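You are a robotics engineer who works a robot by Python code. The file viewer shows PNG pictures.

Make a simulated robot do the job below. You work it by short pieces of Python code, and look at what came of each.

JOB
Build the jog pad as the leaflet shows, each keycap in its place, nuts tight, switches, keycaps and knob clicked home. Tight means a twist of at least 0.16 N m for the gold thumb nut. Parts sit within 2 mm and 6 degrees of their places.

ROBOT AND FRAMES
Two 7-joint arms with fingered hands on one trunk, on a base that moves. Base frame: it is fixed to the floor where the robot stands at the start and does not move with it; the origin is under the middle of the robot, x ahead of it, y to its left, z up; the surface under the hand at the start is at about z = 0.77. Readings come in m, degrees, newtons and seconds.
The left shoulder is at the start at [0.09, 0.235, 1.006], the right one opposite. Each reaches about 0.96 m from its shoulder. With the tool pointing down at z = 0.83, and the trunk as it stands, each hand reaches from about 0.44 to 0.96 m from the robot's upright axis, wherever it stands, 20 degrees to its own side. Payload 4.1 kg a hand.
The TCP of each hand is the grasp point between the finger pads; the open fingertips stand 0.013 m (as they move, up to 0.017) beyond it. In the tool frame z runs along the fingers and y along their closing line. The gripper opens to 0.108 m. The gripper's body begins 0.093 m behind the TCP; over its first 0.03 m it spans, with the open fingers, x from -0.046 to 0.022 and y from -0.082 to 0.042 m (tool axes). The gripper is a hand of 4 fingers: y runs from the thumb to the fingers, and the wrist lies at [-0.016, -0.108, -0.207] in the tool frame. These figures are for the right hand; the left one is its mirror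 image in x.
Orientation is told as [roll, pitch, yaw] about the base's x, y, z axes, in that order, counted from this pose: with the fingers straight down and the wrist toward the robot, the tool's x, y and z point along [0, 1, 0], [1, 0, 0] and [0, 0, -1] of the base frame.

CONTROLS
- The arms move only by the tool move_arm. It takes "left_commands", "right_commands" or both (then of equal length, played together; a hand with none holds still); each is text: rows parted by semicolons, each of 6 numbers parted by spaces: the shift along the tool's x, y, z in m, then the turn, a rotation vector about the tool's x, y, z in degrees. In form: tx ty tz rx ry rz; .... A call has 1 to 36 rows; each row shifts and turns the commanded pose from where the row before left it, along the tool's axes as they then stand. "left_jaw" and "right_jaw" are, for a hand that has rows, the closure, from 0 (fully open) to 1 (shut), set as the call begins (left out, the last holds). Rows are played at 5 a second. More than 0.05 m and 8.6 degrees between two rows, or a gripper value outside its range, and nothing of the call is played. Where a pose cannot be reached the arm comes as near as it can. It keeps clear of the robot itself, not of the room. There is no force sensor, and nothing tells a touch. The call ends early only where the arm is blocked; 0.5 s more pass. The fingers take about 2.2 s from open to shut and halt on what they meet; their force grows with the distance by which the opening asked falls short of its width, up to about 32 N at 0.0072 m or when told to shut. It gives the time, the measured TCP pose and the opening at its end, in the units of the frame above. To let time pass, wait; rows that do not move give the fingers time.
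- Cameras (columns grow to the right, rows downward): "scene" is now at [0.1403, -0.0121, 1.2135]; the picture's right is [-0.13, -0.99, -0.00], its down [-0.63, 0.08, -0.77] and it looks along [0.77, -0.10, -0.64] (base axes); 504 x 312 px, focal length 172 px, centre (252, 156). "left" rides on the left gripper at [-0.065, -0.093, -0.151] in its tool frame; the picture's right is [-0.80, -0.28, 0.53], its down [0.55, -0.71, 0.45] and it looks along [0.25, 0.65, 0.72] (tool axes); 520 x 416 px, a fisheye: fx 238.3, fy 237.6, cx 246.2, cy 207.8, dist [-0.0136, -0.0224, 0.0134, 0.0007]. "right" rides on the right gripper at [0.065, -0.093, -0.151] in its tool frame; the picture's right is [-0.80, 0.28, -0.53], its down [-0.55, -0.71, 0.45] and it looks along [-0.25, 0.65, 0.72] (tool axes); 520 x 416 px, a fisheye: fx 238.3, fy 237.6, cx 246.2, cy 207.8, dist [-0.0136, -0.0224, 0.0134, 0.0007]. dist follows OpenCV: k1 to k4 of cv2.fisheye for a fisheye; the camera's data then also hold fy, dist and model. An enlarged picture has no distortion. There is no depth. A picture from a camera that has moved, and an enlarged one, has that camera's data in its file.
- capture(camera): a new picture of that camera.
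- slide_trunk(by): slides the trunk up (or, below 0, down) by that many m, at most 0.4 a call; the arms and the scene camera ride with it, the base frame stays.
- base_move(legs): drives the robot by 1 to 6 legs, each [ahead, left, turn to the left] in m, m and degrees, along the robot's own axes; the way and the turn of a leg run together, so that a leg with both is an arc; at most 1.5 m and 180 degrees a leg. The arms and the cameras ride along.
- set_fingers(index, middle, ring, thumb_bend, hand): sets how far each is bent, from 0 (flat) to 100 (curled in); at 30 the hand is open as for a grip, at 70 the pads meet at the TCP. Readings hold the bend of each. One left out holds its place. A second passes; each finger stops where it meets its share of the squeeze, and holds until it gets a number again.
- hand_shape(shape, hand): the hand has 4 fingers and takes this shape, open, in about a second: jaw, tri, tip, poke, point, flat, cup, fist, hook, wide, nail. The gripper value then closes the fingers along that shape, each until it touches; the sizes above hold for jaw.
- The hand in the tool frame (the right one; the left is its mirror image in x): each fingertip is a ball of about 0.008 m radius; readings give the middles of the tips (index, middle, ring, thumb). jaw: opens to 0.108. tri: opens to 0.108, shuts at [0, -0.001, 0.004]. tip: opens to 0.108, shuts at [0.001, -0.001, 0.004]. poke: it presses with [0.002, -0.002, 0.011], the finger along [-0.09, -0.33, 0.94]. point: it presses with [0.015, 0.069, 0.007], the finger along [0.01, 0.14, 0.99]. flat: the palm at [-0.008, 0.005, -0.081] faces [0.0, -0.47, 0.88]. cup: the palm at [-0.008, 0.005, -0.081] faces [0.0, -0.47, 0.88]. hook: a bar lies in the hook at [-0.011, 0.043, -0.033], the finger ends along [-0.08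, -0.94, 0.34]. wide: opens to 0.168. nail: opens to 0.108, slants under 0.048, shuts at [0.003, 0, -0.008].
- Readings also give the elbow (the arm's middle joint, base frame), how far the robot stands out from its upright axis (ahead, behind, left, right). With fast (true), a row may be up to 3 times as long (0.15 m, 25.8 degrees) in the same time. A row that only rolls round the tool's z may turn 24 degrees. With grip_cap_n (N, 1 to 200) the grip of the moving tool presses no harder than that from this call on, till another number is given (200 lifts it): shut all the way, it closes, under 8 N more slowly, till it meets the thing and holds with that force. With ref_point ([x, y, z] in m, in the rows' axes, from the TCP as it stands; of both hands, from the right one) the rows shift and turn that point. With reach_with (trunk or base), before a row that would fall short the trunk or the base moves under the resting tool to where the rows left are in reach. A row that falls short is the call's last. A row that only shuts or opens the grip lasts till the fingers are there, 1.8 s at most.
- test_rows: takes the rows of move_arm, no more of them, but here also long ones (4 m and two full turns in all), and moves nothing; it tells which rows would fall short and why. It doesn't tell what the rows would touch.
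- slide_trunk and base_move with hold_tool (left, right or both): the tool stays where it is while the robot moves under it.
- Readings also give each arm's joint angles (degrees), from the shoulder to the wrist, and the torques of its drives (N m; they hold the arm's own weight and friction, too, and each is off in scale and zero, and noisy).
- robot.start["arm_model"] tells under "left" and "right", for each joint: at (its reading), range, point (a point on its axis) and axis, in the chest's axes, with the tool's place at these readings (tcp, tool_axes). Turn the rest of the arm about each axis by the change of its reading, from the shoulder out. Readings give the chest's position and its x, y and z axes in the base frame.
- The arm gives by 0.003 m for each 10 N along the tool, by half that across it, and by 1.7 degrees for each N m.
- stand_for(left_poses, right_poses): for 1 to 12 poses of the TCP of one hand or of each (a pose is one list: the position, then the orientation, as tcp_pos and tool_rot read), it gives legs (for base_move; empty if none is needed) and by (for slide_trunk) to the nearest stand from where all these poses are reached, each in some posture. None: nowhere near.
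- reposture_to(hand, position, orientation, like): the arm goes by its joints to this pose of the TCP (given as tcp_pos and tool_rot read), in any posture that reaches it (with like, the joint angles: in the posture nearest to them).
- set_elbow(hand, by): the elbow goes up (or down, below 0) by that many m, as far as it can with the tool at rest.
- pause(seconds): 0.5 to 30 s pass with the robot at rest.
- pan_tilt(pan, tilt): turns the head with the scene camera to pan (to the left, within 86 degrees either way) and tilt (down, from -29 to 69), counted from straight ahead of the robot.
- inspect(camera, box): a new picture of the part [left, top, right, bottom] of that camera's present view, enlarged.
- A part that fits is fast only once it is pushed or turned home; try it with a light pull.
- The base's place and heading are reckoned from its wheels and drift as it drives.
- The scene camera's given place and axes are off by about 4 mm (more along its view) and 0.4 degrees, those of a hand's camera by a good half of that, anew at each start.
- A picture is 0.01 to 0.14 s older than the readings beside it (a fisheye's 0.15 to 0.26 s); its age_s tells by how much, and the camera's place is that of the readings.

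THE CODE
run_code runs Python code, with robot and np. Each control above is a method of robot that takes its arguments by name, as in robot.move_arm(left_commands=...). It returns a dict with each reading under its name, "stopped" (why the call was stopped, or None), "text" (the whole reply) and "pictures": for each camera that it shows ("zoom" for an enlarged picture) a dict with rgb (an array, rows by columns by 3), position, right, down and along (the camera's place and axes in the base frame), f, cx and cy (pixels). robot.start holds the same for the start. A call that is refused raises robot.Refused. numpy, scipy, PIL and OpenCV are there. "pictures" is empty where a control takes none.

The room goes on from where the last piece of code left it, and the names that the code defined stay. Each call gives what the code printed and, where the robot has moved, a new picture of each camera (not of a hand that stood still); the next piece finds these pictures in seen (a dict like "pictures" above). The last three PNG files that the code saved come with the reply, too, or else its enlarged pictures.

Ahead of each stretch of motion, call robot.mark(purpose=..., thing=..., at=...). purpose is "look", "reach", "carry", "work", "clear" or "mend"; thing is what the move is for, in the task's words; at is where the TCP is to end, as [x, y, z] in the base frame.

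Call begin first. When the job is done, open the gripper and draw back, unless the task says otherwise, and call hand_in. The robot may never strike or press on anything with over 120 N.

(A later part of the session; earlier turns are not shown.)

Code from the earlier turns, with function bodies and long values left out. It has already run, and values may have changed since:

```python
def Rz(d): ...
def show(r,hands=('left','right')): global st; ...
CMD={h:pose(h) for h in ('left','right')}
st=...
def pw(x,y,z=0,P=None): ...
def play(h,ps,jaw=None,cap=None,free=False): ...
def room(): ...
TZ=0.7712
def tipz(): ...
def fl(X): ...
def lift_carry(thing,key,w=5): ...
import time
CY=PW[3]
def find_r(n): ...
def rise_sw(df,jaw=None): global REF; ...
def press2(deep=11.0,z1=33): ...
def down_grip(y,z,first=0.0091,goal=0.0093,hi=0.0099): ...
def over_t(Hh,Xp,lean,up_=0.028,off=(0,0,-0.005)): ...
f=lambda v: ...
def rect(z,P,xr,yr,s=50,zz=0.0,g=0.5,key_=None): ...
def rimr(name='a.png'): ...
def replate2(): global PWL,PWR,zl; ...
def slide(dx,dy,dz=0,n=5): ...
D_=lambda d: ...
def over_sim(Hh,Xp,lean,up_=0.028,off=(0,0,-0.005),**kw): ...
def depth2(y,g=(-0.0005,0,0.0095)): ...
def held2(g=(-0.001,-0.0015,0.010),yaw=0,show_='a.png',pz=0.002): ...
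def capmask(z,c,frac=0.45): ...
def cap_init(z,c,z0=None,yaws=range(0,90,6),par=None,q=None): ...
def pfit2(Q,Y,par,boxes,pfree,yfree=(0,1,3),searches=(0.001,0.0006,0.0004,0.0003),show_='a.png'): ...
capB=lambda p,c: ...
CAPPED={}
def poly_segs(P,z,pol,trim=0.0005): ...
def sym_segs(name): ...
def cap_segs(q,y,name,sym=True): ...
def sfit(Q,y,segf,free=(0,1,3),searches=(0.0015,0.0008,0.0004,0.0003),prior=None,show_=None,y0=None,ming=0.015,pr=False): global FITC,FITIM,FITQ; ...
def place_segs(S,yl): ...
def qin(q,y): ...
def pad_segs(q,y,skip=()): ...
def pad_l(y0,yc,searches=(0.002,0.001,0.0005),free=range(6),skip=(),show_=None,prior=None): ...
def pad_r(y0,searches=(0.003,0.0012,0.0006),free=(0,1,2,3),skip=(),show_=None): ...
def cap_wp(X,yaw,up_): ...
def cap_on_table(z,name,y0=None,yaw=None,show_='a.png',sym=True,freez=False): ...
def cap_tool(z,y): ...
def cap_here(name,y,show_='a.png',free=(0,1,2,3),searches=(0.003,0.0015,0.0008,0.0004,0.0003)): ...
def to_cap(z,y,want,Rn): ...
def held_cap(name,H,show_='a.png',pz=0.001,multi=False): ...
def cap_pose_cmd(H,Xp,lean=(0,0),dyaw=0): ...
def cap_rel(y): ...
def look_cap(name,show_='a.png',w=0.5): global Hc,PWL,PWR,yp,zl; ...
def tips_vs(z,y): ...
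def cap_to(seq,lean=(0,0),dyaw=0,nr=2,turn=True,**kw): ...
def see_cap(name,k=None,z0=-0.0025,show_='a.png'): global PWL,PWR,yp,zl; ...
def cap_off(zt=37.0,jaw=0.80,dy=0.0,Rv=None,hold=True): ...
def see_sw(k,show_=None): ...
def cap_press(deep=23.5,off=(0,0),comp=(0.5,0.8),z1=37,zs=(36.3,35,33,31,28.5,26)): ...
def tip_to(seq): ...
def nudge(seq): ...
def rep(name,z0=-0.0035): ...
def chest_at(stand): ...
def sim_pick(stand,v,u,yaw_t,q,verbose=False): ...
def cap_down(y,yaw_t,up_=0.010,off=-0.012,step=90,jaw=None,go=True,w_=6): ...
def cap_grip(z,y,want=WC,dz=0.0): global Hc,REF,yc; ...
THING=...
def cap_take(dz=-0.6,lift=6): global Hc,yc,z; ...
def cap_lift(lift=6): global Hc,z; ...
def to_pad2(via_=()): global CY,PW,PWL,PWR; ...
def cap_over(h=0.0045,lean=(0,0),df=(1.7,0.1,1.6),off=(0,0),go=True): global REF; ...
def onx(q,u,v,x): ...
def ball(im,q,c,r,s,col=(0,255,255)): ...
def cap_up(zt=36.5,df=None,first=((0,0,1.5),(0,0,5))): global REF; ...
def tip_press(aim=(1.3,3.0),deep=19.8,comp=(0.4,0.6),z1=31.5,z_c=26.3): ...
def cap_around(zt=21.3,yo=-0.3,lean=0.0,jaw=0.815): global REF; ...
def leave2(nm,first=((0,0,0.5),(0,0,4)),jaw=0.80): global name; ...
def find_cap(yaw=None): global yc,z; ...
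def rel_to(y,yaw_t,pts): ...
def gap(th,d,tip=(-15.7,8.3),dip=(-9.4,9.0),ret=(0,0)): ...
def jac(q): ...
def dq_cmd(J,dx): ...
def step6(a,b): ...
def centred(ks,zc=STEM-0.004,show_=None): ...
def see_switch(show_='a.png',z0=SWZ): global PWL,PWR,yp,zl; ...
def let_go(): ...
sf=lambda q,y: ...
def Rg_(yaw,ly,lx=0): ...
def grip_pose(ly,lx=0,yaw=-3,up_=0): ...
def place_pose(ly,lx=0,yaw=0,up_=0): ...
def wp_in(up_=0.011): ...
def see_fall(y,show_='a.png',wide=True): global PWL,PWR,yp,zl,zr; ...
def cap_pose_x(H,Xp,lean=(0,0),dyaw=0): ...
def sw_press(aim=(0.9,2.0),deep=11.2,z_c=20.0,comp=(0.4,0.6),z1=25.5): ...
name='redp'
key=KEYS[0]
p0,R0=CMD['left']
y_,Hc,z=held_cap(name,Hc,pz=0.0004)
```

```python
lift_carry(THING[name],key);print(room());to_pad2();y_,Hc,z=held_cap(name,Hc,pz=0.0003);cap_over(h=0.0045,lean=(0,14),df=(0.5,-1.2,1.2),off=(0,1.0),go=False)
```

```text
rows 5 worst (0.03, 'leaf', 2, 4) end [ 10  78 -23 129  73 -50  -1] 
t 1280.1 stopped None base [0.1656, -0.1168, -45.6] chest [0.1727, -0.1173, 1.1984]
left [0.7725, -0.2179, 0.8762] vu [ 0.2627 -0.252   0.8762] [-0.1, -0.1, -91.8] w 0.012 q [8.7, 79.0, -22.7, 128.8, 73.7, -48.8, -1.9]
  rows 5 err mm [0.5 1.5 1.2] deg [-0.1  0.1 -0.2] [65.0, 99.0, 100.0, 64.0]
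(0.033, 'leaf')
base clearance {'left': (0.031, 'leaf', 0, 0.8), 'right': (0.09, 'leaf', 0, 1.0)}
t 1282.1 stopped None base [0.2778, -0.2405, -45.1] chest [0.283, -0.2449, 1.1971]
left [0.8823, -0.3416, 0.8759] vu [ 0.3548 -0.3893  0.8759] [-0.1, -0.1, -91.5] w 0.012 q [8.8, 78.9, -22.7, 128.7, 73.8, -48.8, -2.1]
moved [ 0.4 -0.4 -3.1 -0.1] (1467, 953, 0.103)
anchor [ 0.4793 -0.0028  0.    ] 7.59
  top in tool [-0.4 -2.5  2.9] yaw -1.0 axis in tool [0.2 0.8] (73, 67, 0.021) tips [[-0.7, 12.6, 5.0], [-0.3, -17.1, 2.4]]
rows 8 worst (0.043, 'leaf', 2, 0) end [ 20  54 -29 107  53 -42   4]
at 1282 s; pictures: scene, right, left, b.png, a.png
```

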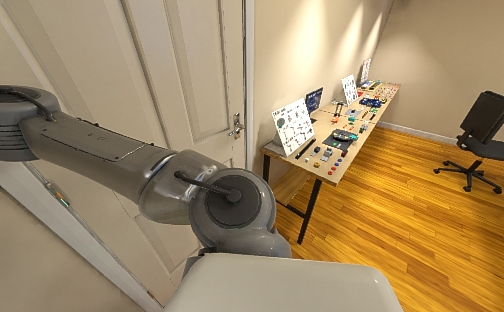

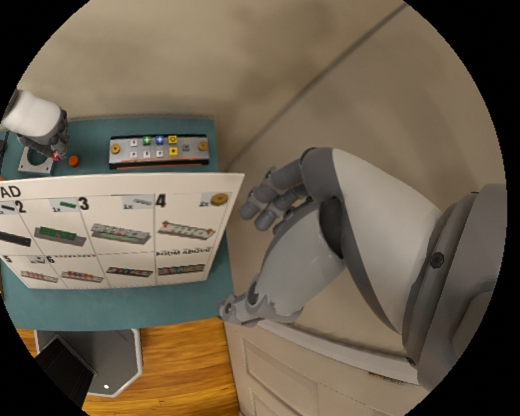

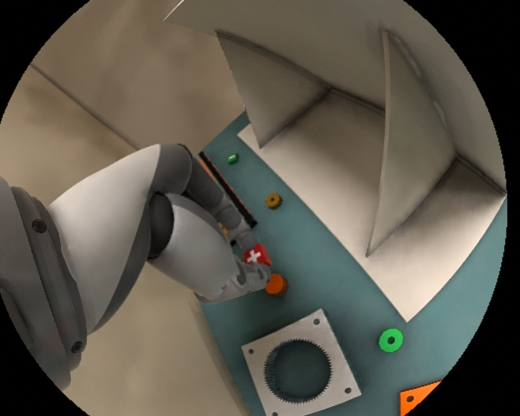

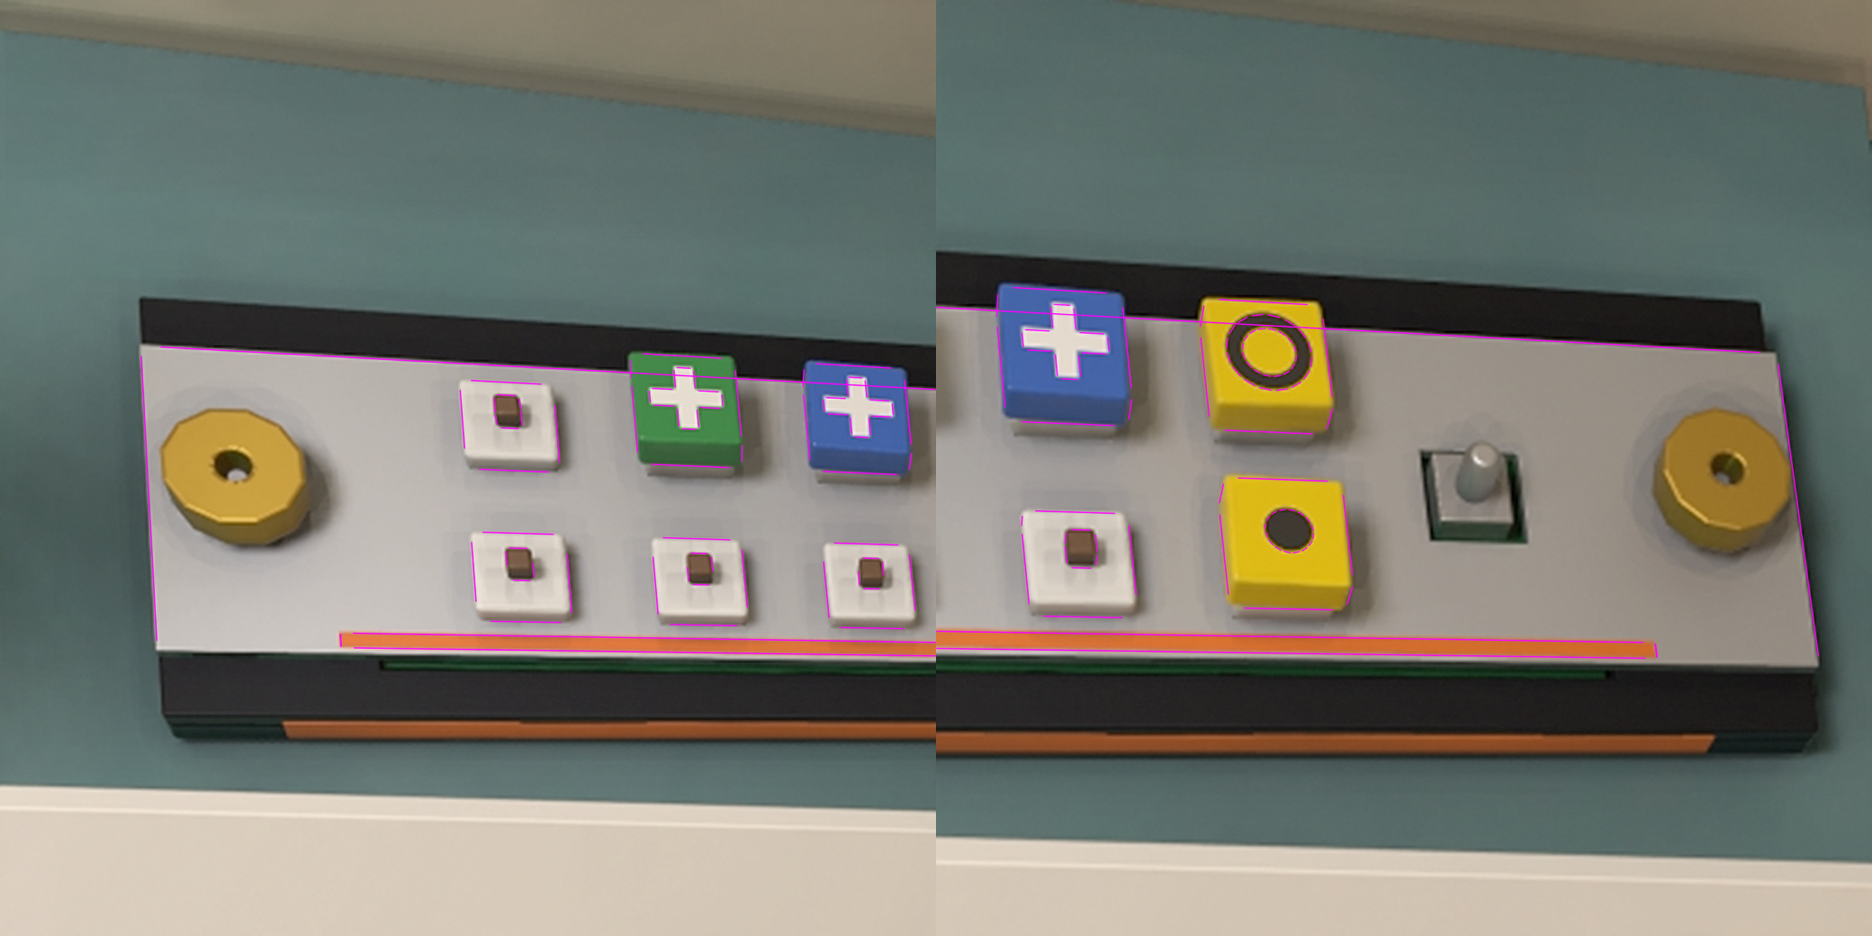

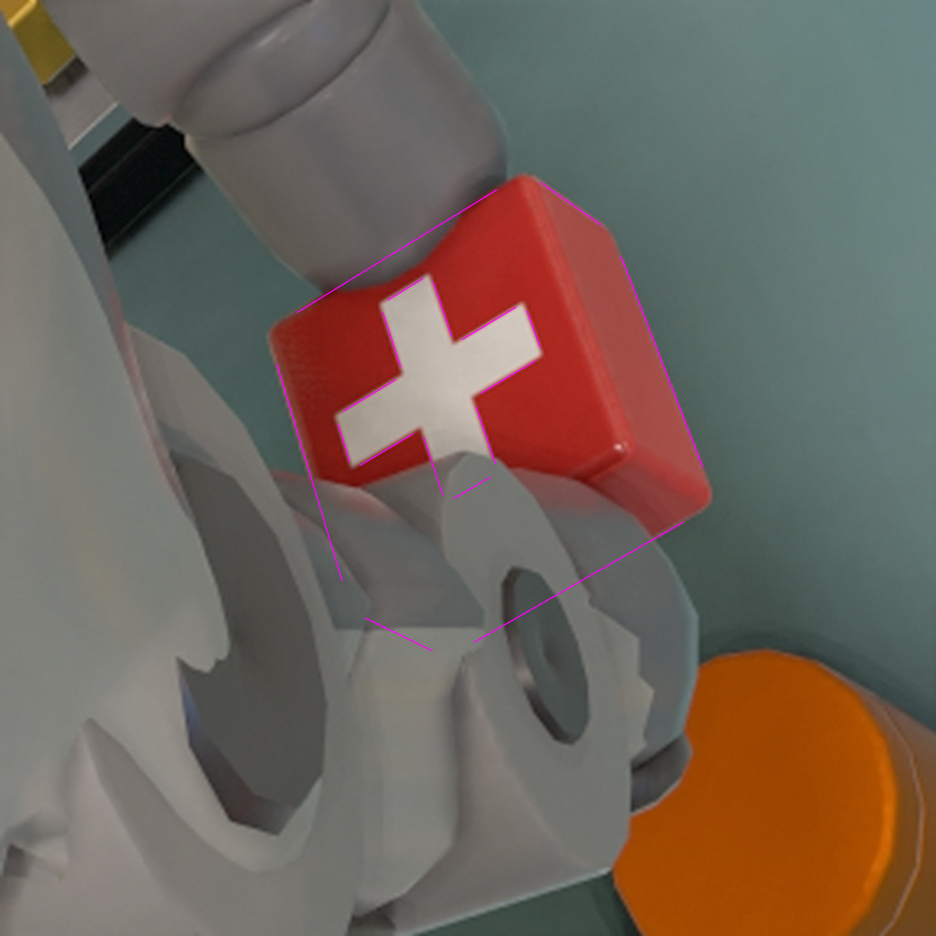

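```python
cap_over(h=0.0045,lean=(0,14),df=(0.5,-1.2,1.2),off=(0,1.0));centred([0,1])
```

```text
rows 8 worst (0.043, 'leaf', 2, 0) end [ 20  54 -29 107  53 -42   4] 
t 1284.1 stopped None base [0.2777, -0.2404, -45.1] chest [0.2807, -0.2431, 1.1975]
left [0.9586, -0.4846, 0.8172] vu [ 0.4114 -0.5409  0.8172] [-0.2, -14.5, -78.8] w 0.012 q [19.7, 54.0, -29.5, 106.6, 53.6, -41.6, 3.7]
  rows 8 err mm [-0.7  1.4  1.1] deg [0.09 0.15 0.03] [65.0, 99.0, 100.0, 64.0]
  CAP [-0.04  1.38  6.47] yaw 0.1 axis [-0.1 13.3] | mono [-0.18  1.66  6.77] (72, 67, 0.025) right dx,dy [-0.25 -0.58] (78, 70, 0.048) dz -0.60 top in tool [-0.3 -2.3  3.2] pad (978, 860, 0.068)
  F [0. 0. 0.] tips [[14.8, 48.7, 29.7], [14.6, 78.2, 25.0]]
  tool in plate [15.24 62.18 31.48] cmd [14.96 62.91 28.08] diff [ 0.28 -0.73  3.4 ] PWL [-0.37  1.98 -1.77] [10.22  0.03 -0.33]
(0.045, 'back')
0 switch [0.04 0.03] yaw 0.2 (35, 27) | [ 0.86 -0.03] yaw -1.2 (35, 23)
1 greenp [0.01 0.  ] yaw 0.9 (51, 47) | [0.05 0.05] yaw 1.0 (91, 89)
at 1284 s; pictures: scene, left, a.png
```

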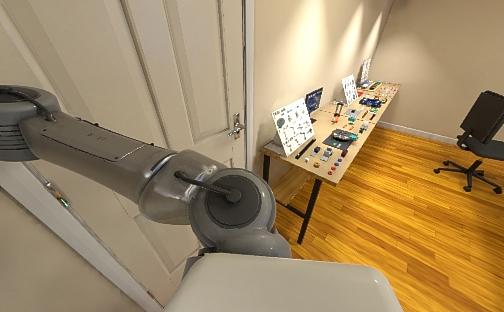

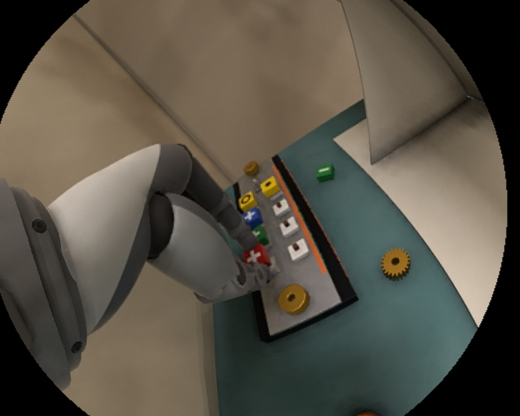

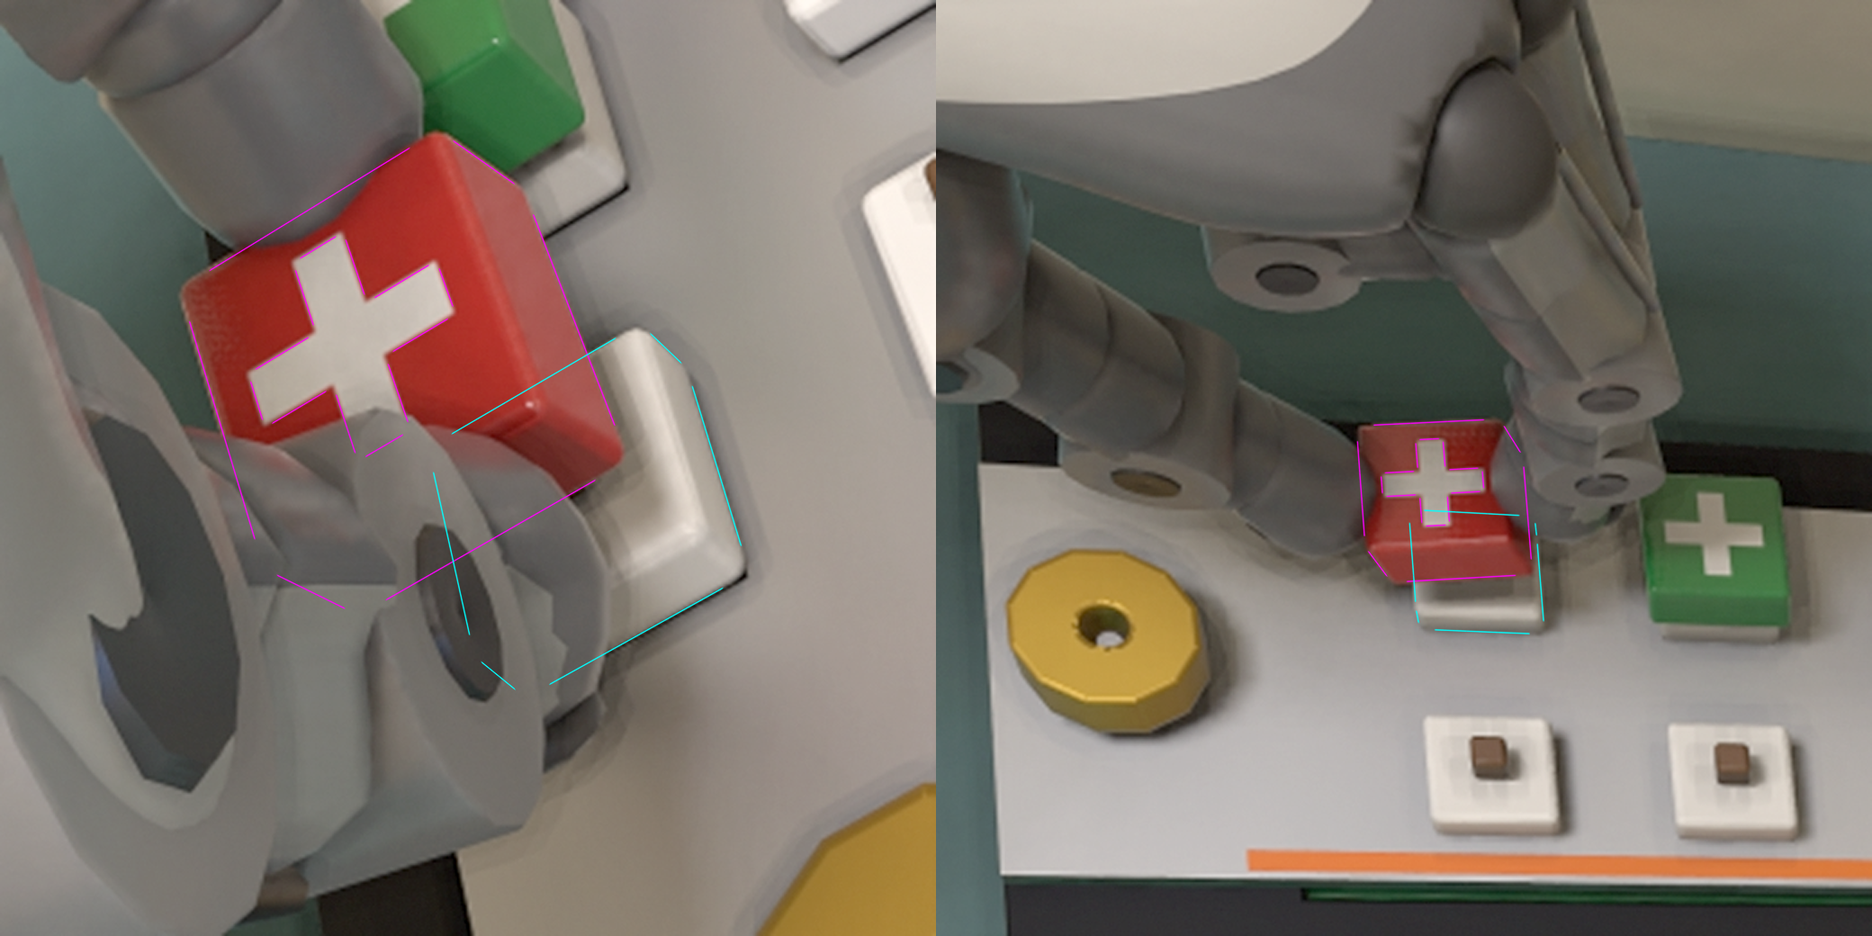

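```python
cap_to([(0,1.2,4.5),(0,0.9,2.5),(0,0.8,1.1),(0,0.8,0.5)],lean=(0,13.5));time.sleep(0.5);look_cap(name)
```

```text
t 1285.0 stopped None base [0.2777, -0.2404, -45.1] chest [0.2808, -0.2434, 1.1975]
left [0.9597, -0.4867, 0.8102] vu [ 0.4122 -0.5431  0.8102] [-0.1, -14.8, -78.8] w 0.0116 q [19.5, 53.5, -29.8, 105.9, 53.3, -41.0, 3.3]
  rows 4 err mm [ 0.2 -0.1  0.1] deg [-0.2  -0.05  0.11] [64.0, 99.0, 100.0, 64.0]
  CAP [-0.88  0.14  0.06] yaw 0.0 axis [-0.1 13.5] | mono [-0.99  0.35  0.29] (72, 68, 0.021) right dx,dy [ 0.02 -0.44] (79, 68, 0.063) dz -0.45 top in tool [-0.2 -2.3  3.3] pad (916, 820, 0.064)
  F [-0.8 -1.2  1.7] tips [[15.2, 45.9, 23.8], [13.9, 75.5, 17.8]]
  tool in plate [14.36 61.08 25.15] cmd [15.01 62.33 22.11] diff [-0.65 -1.25  3.04] PWL [-0.65  2.09 -0.87] [10.16  0.06 -0.2 ]
at 1285 s; pictures: scene, left, a.png
```

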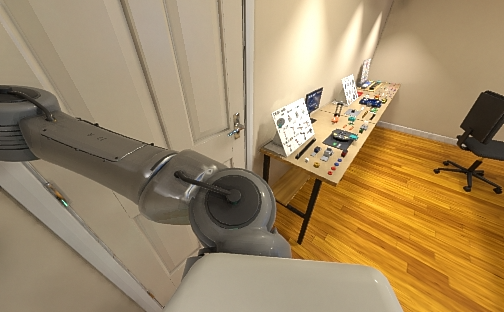

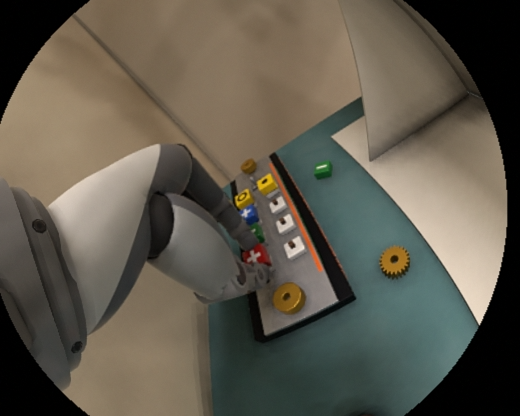

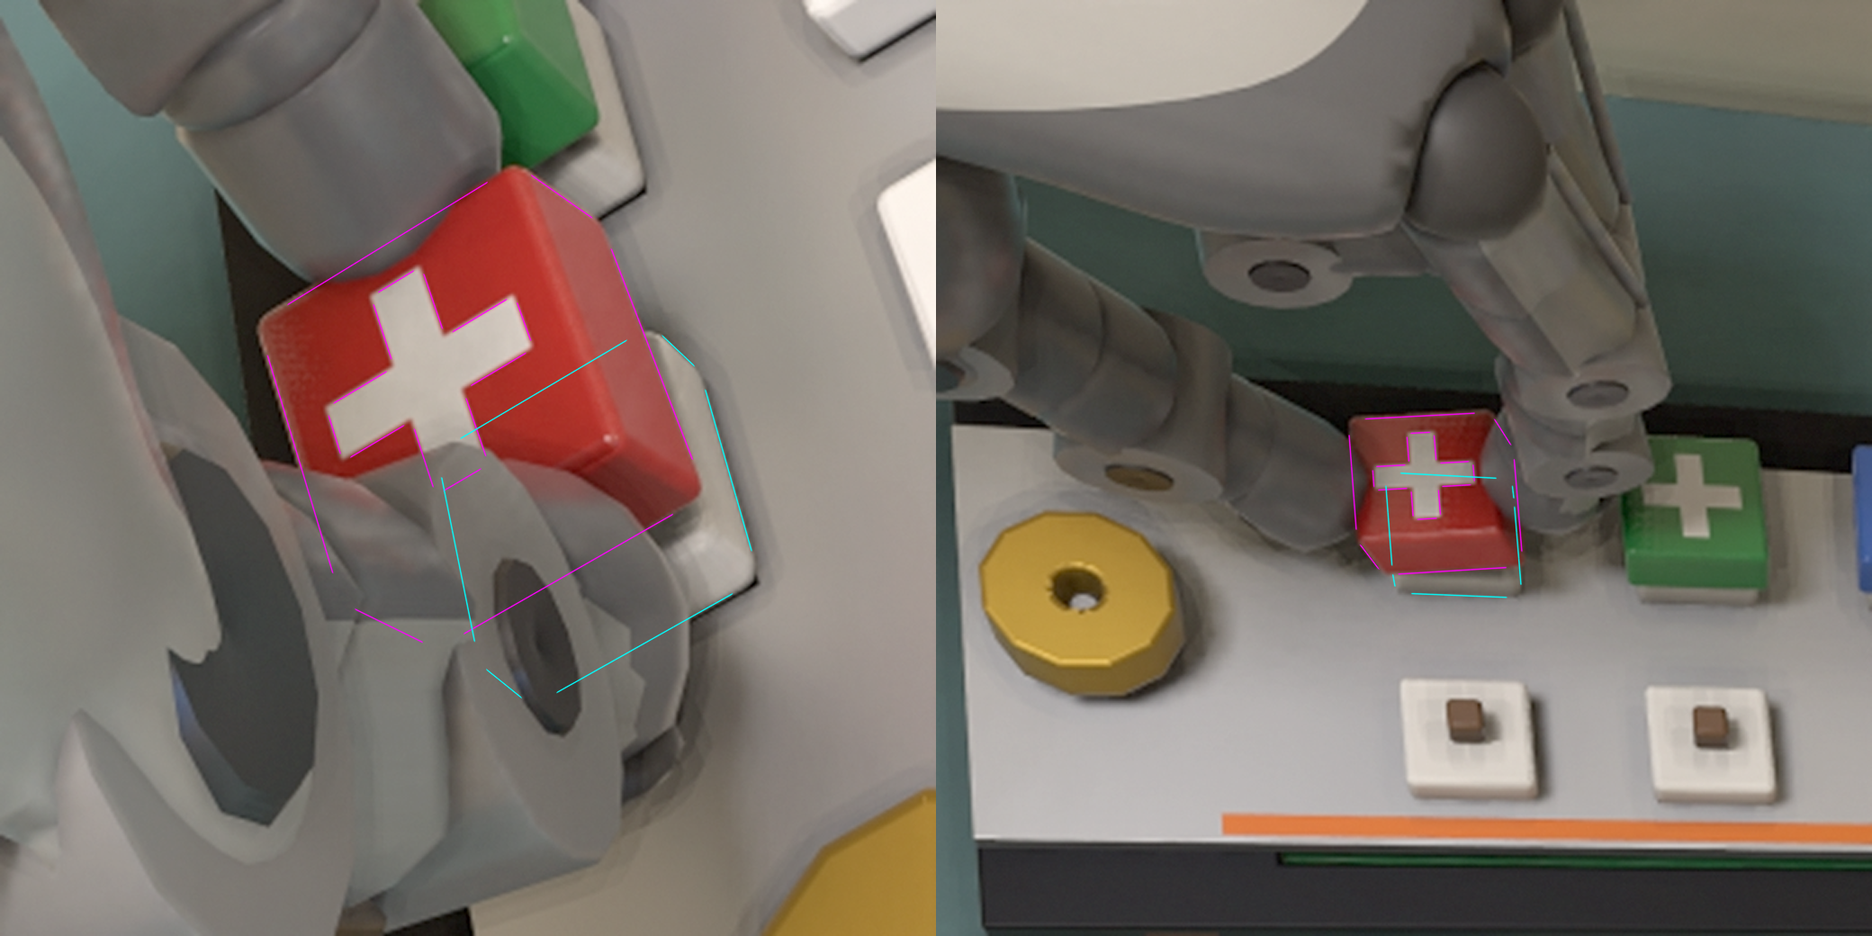

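```python
nudge([(0.6,0.1,0.2),(0.95,0.2,-0.1),(0.95,0.1,-0.7)]);time.sleep(0.5);look_cap(name)
```

```text
t 1286.1 stopped None base [0.2777, -0.2404, -45.1] chest [0.2805, -0.2435, 1.1975]
left [0.9601, -0.4855, 0.81] vu [ 0.4128 -0.542   0.81  ] [-0.1, -14.8, -78.8] w 0.0117 q [19.5, 53.6, -29.8, 105.7, 53.5, -40.8, 3.1]
  rows 3 err mm [-0.3  0.8  0.6] deg [-0.2  -0.05  0.11] [63.0, 99.0, 100.0, 64.0]
  CAP [-0.11 -0.08 -0.88] yaw 0.2 axis [ 0.6 11.1] | mono [-0.23  0.15 -0.63] (72, 68, 0.021) right dx,dy [ 0.01 -0.48] (79, 69, 0.049) dz -0.49 top in tool [-0.2 -1.2  3.1] pad (960, 850, 0.067)
  F [ 0.5 -2.9  2.1] tips [[15.2, 45.5, 23.1], [14.8, 75.2, 17.4]]
  tool in plate [15.21 61.41 23.87] cmd [15.96 62.43 21.41] diff [-0.75 -1.01  2.47] PWL [ 0.05  2.11 -2.82] [10.17  0.02 -0.25]
at 1286 s; pictures: scene, a.png
```

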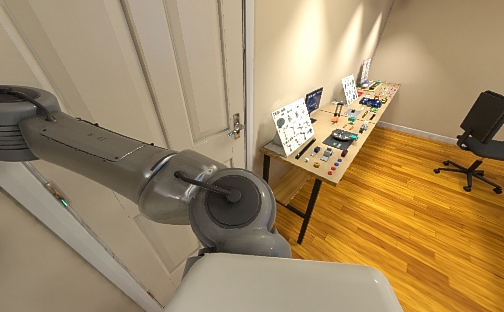

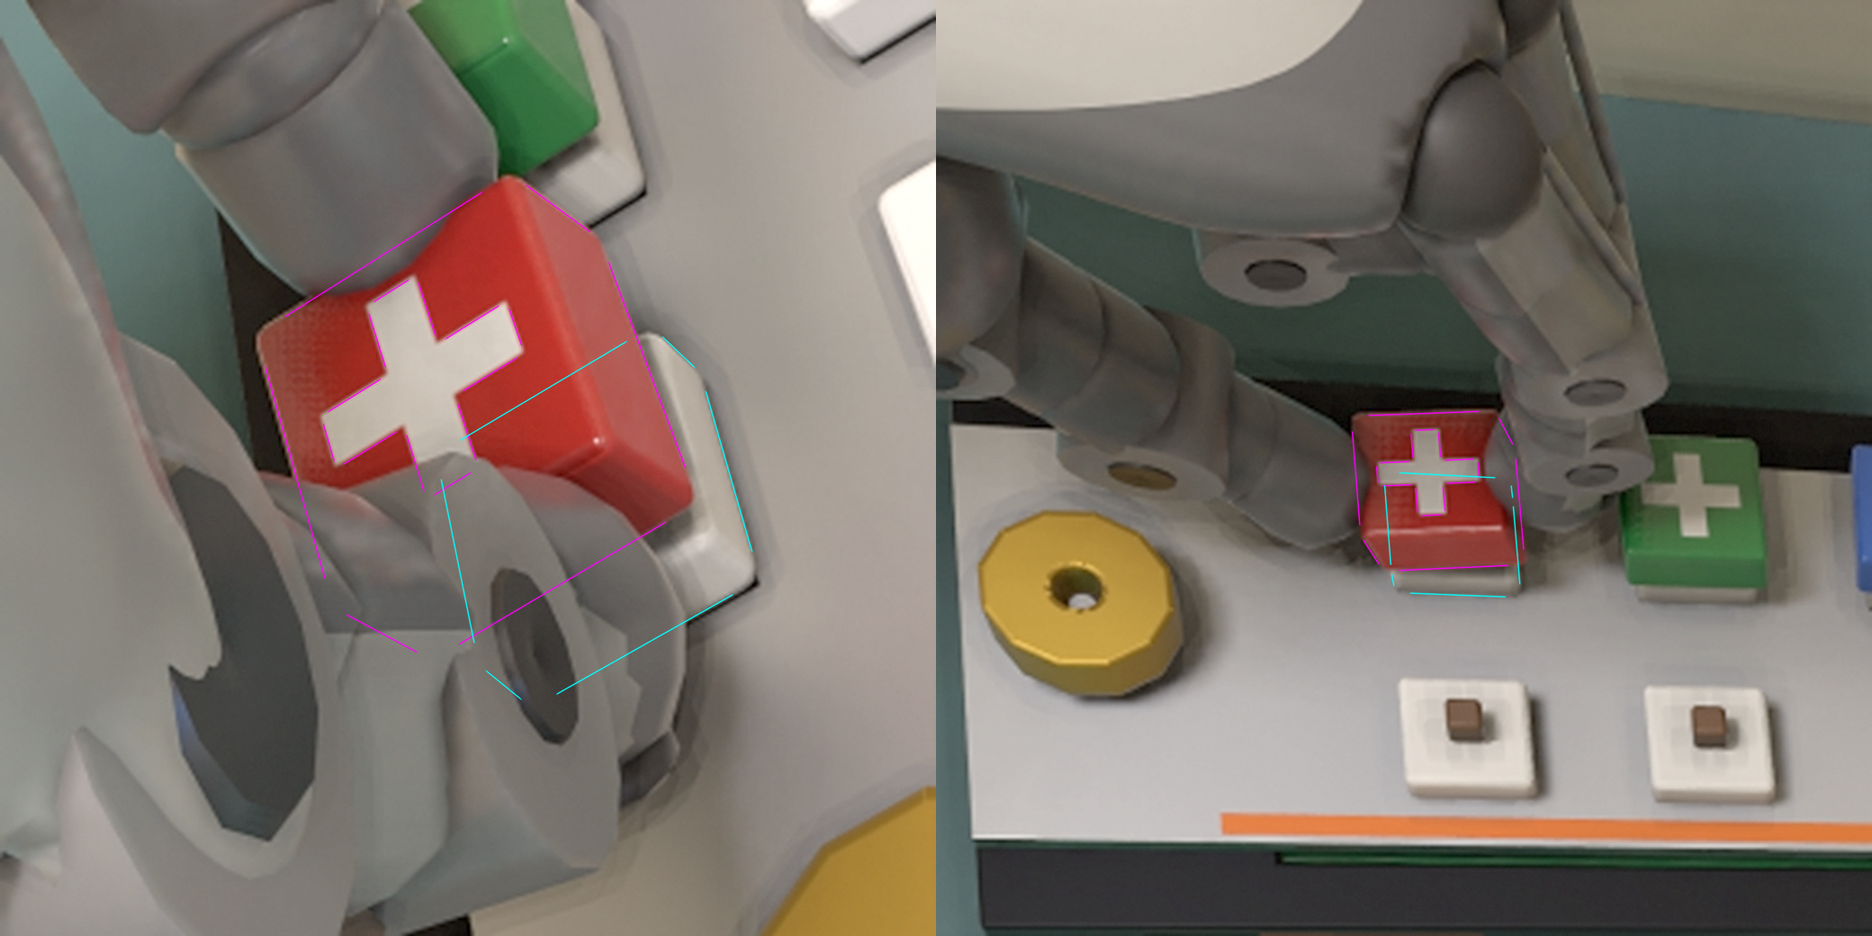

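```python
print(st['left_fingertips'])
def let_go(jaw=0.825,seq=((0,0.3,0.5),(0,0.9,1.3),(0,1.1,2.0))):
    p0,R0=CMD['left'];play('left',[(p0+Rz(CY)@np.array(d)/1000,R0) for d in seq],jaw=jaw,cap=5);time.sleep(0.25);rep(name,-0.002);print(np.round(np.array(st['left_fingertips'])[[0,3]]*1000,1).tolist())
let_go()
```

```text
[[-0.0003, 0.0152, 0.0047], [0.0085, -0.004, -0.0605], [0.0265, -0.0061, -0.0686], [-0.0001, -0.015, 0.0028]]
t 1288.0 stopped None base [0.2777, -0.2404, -45.1] chest [0.2807, -0.2432, 1.1975]
left [0.96, -0.483, 0.8108] vu [ 0.413  -0.5395  0.8108] [-0.1, -14.7, -78.8] w 0.0195 q [19.4, 53.9, -29.6, 106.0, 53.6, -41.0, 3.2]
  rows 3 err mm [-0.2  2.2 -0.6] deg [-0.1  -0.03  0.11] [62.0, 95.0, 95.0, 62.0]
  cap 0 [-0.03  0.27 -2.66] yaw 1.2 axis [ 0.2 -0.3] (177, 171, 0.031)
  tool in plate [15.69 62.57 24.5 ] cmd [15.96 63.53 23.41] diff [-0.27 -0.96  1.09] PWL [-0.11  2.31 -0.69] [10.18  0.01 -0.14]
  tips [[-0.2, -15.2, 23.5], [0.4, 19.5, 16.6]] F [0.2 0.4 1.2]
[[-1.2, 16.9, 5.4], [0.1, -18.4, 3.4]]
at 1288 s; pictures: scene, left, a.png
```

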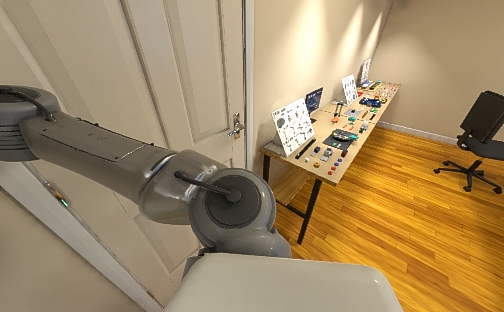

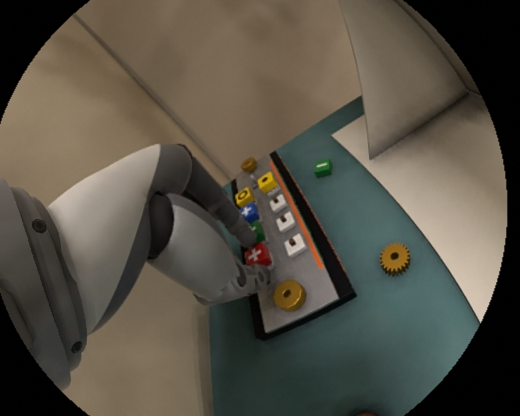

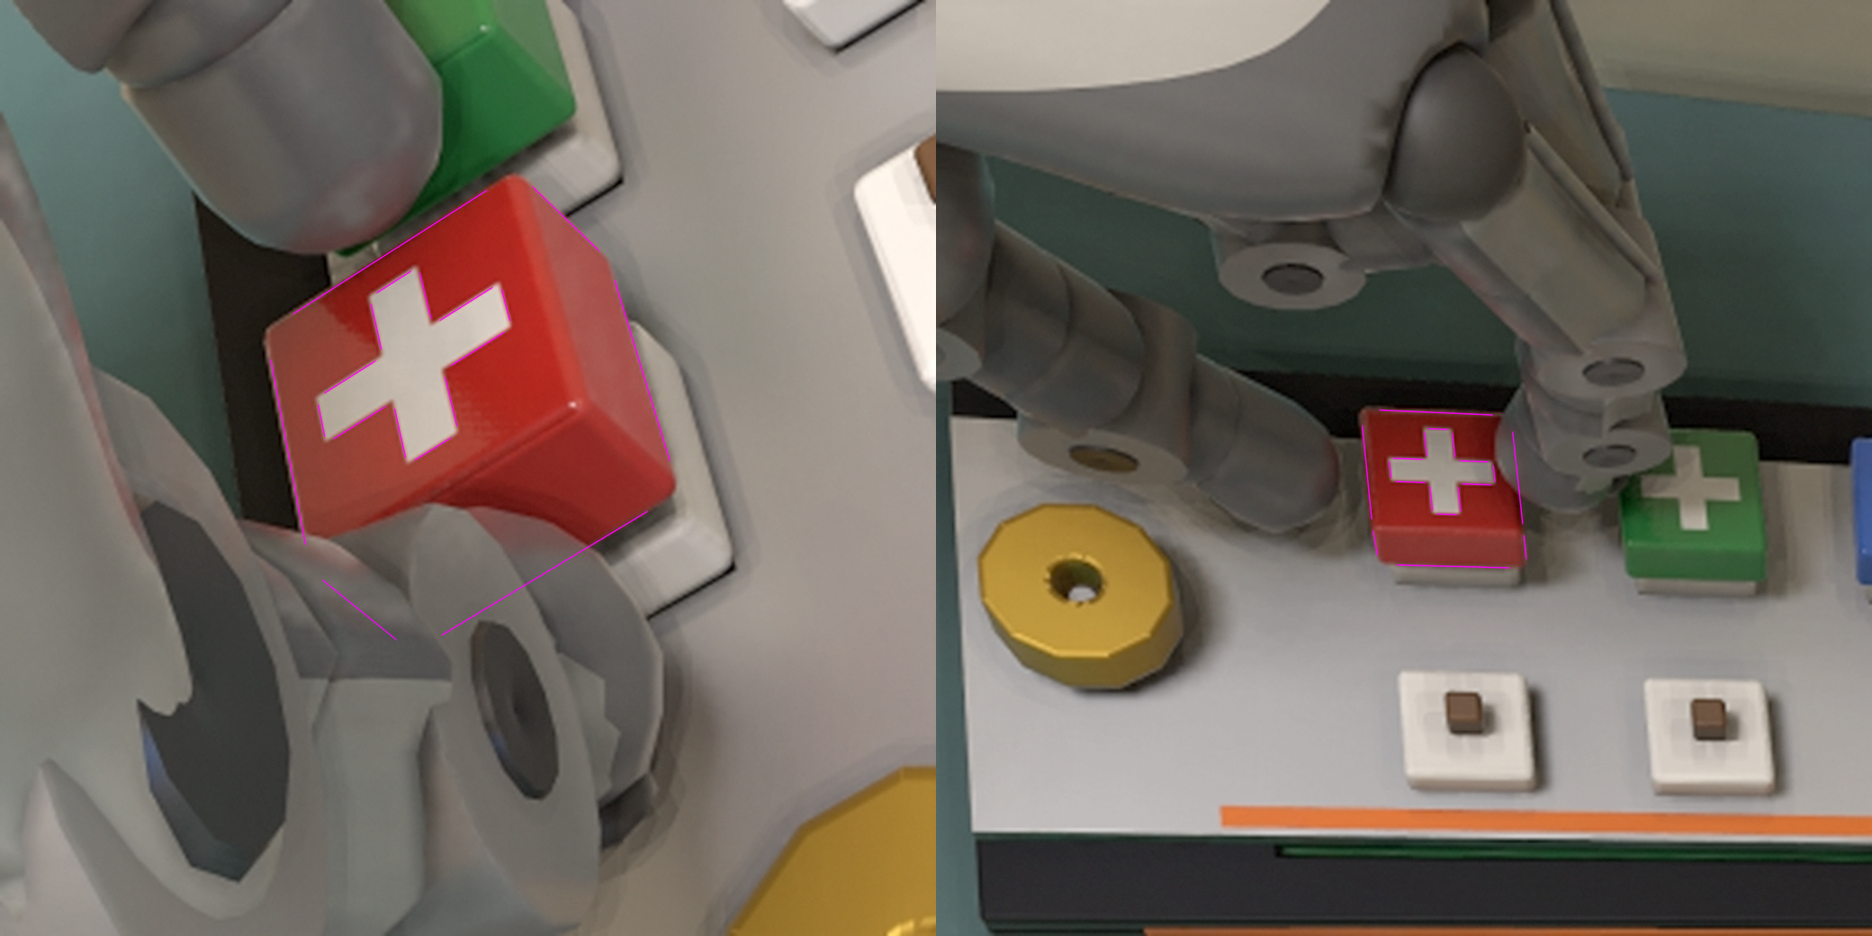

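```python
cap_up(df=np.array([-0.3,-1.2,1.0]));centred([1])
```

```text
t 1289.7 stopped None base [0.2777, -0.2404, -45.1] chest [0.2809, -0.2435, 1.1975]
left [0.9612, -0.4782, 0.8232] vu [ 0.4149 -0.5349  0.8232] [-0.2, -0.1, -79.8] w 0.0195 q [29.3, 56.0, -35.0, 104.5, 58.8, -57.0, 6.0]
  rows 6 err mm [-0.3  1.  -0.3] deg [-0.13  0.18  0.06] [62.0, 93.0, 95.0, 62.0]
t 1291.0 stopped None base [0.2777, -0.2404, -45.1] chest [0.2808, -0.2434, 1.1975]
left [0.961, -0.4782, 0.8229] vu [ 0.4147 -0.5349  0.8229] [-0.2, -0.1, -79.8] w 0.0 q [29.3, 56.0, -35.0, 104.5, 58.8, -57.0, 6.0]
   [68.0, 93.0, 95.0, 70.0] [[-0.0027, 0.0063, 0.0047], [0.008, -0.0039, -0.0502], [0.0268, -0.0082, -0.06], [-0.0009, -0.0074, 0.0046]]
  cap 0 [-0.07  0.17 -2.69] yaw 0.9 axis [ 0.2 -0.1] (129, 115, 0.031)
  tool in plate [17.64 68.43 36.53] cmd [18.3 69.2 35.5] diff [-0.66 -0.77  1.03] PWL [ 0.52  1.95 -1.31] [10.29  0.08 -0.02]
  tips [[-0.1, 2.1, 31.8], [1.7, 15.8, 32.0]] F [0. 0. 0.]
1 greenp [ 0.05 -0.04] yaw 1.0 (71, 68) | [ 0.05 -0.  ] yaw 0.8 (96, 93)
at 1291 s; pictures: scene, left, a.png
```

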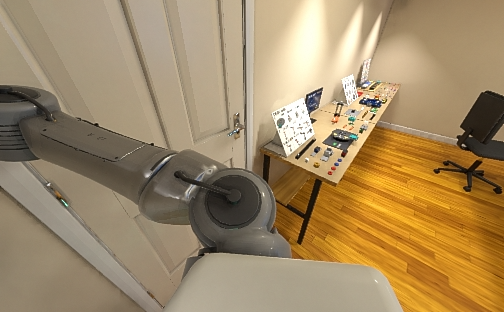

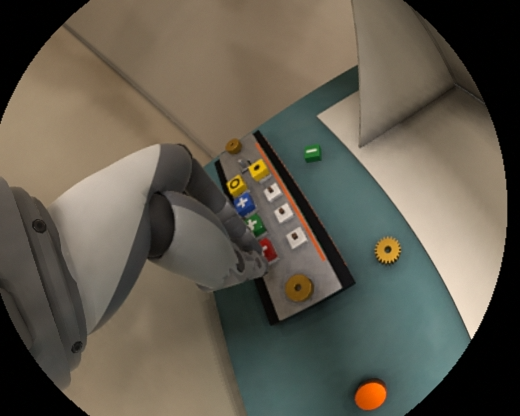

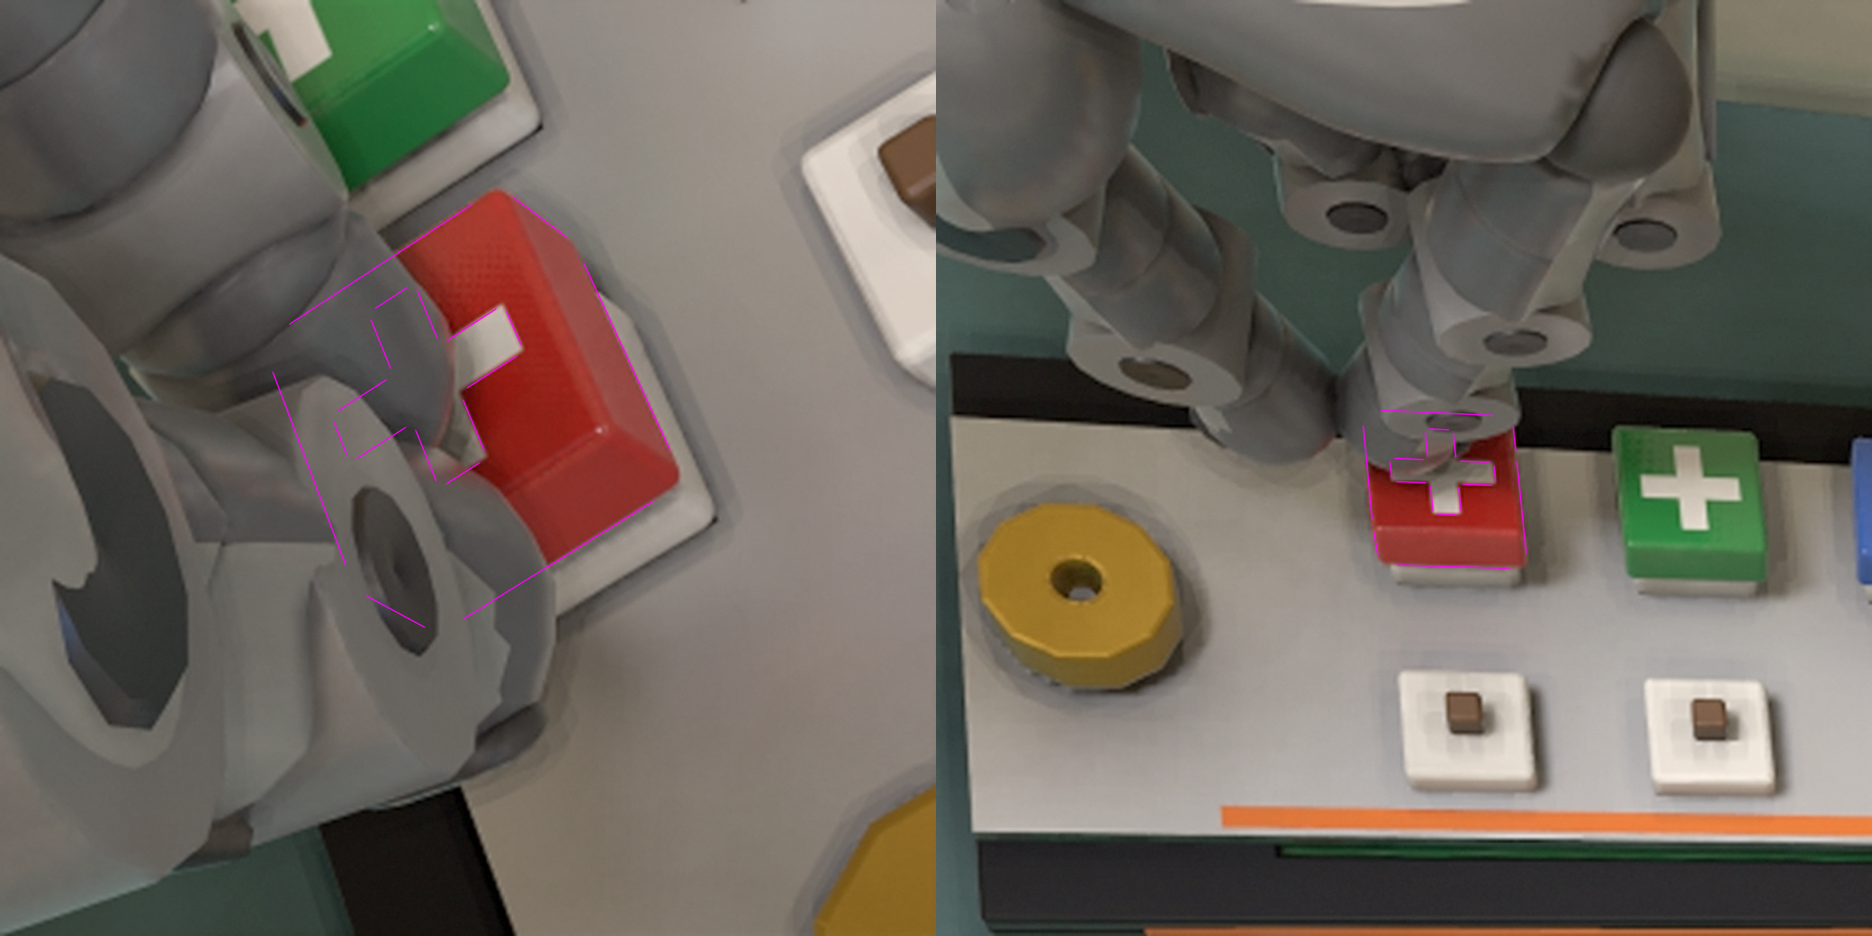

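```python
show(robot.pause(seconds=0.5),());print(np.round(np.array(st['left_fingertips'])[[0,3]]*1000,1).tolist());print(np.round(tipz()-np.r_[key,0]*1000,1).tolist())
robot.mark(purpose='work',thing=THING[name],at=fl(pw(*key,0.024)))
tip_press(aim=(1.2,2.7),deep=18.3);rep(name);CAPPED[0]='redp';centred([0,1])
```

```text
t 1291.5 stopped None base [0.2777, -0.2404, -45.1] chest [0.2808, -0.2434, 1.1975]
[[-1.6, 3.5, 3.8], [-2.5, -5.1, 3.7]]
[[1.0, 4.9, 32.7], [0.1, 13.5, 32.9]]
t 1294.4 stopped None base [0.2777, -0.2404, -45.1] chest [0.2809, -0.2435, 1.1975]
left [0.9616, -0.4809, 0.8227] vu [ 0.4149 -0.5376  0.8227] [0.2, 0.1, -79.8] w 0.0 q [29.6, 55.6, -35.3, 104.2, 58.2, -57.0, 6.0]
  rows 12 err mm [-0.5  0.5  0.4] deg [ 0.13 -0.18  0.06] [70.0, 100.0, 100.0, 73.0]
  cap 0 [-0.04 -0.   -3.88] yaw 1.1 axis [0.2 0.1] (127, 115, 0.025)
  tool in plate [17.85 66.04 35.19] cmd [18.5 67.  34.3] diff [-0.65 -0.96  0.89] PWL [ 0.08  0.08 -2.76] [10.28  0.02 -0.11]
  tips [[1.3, 2.6, 31.4], [1.0, 11.1, 33.2]] F [-0.1  0.2 -0.4]
0 redp [ 0.02 -0.05] yaw 1.4 (47, 45) | [0.05 0.  ] yaw 0.9 (71, 65)
1 greenp [0.04 0.01] yaw 0.9 (65, 63) | [ 0.06 -0.  ] yaw 0.7 (96, 94)
at 1294 s; pictures: scene, a.png
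```

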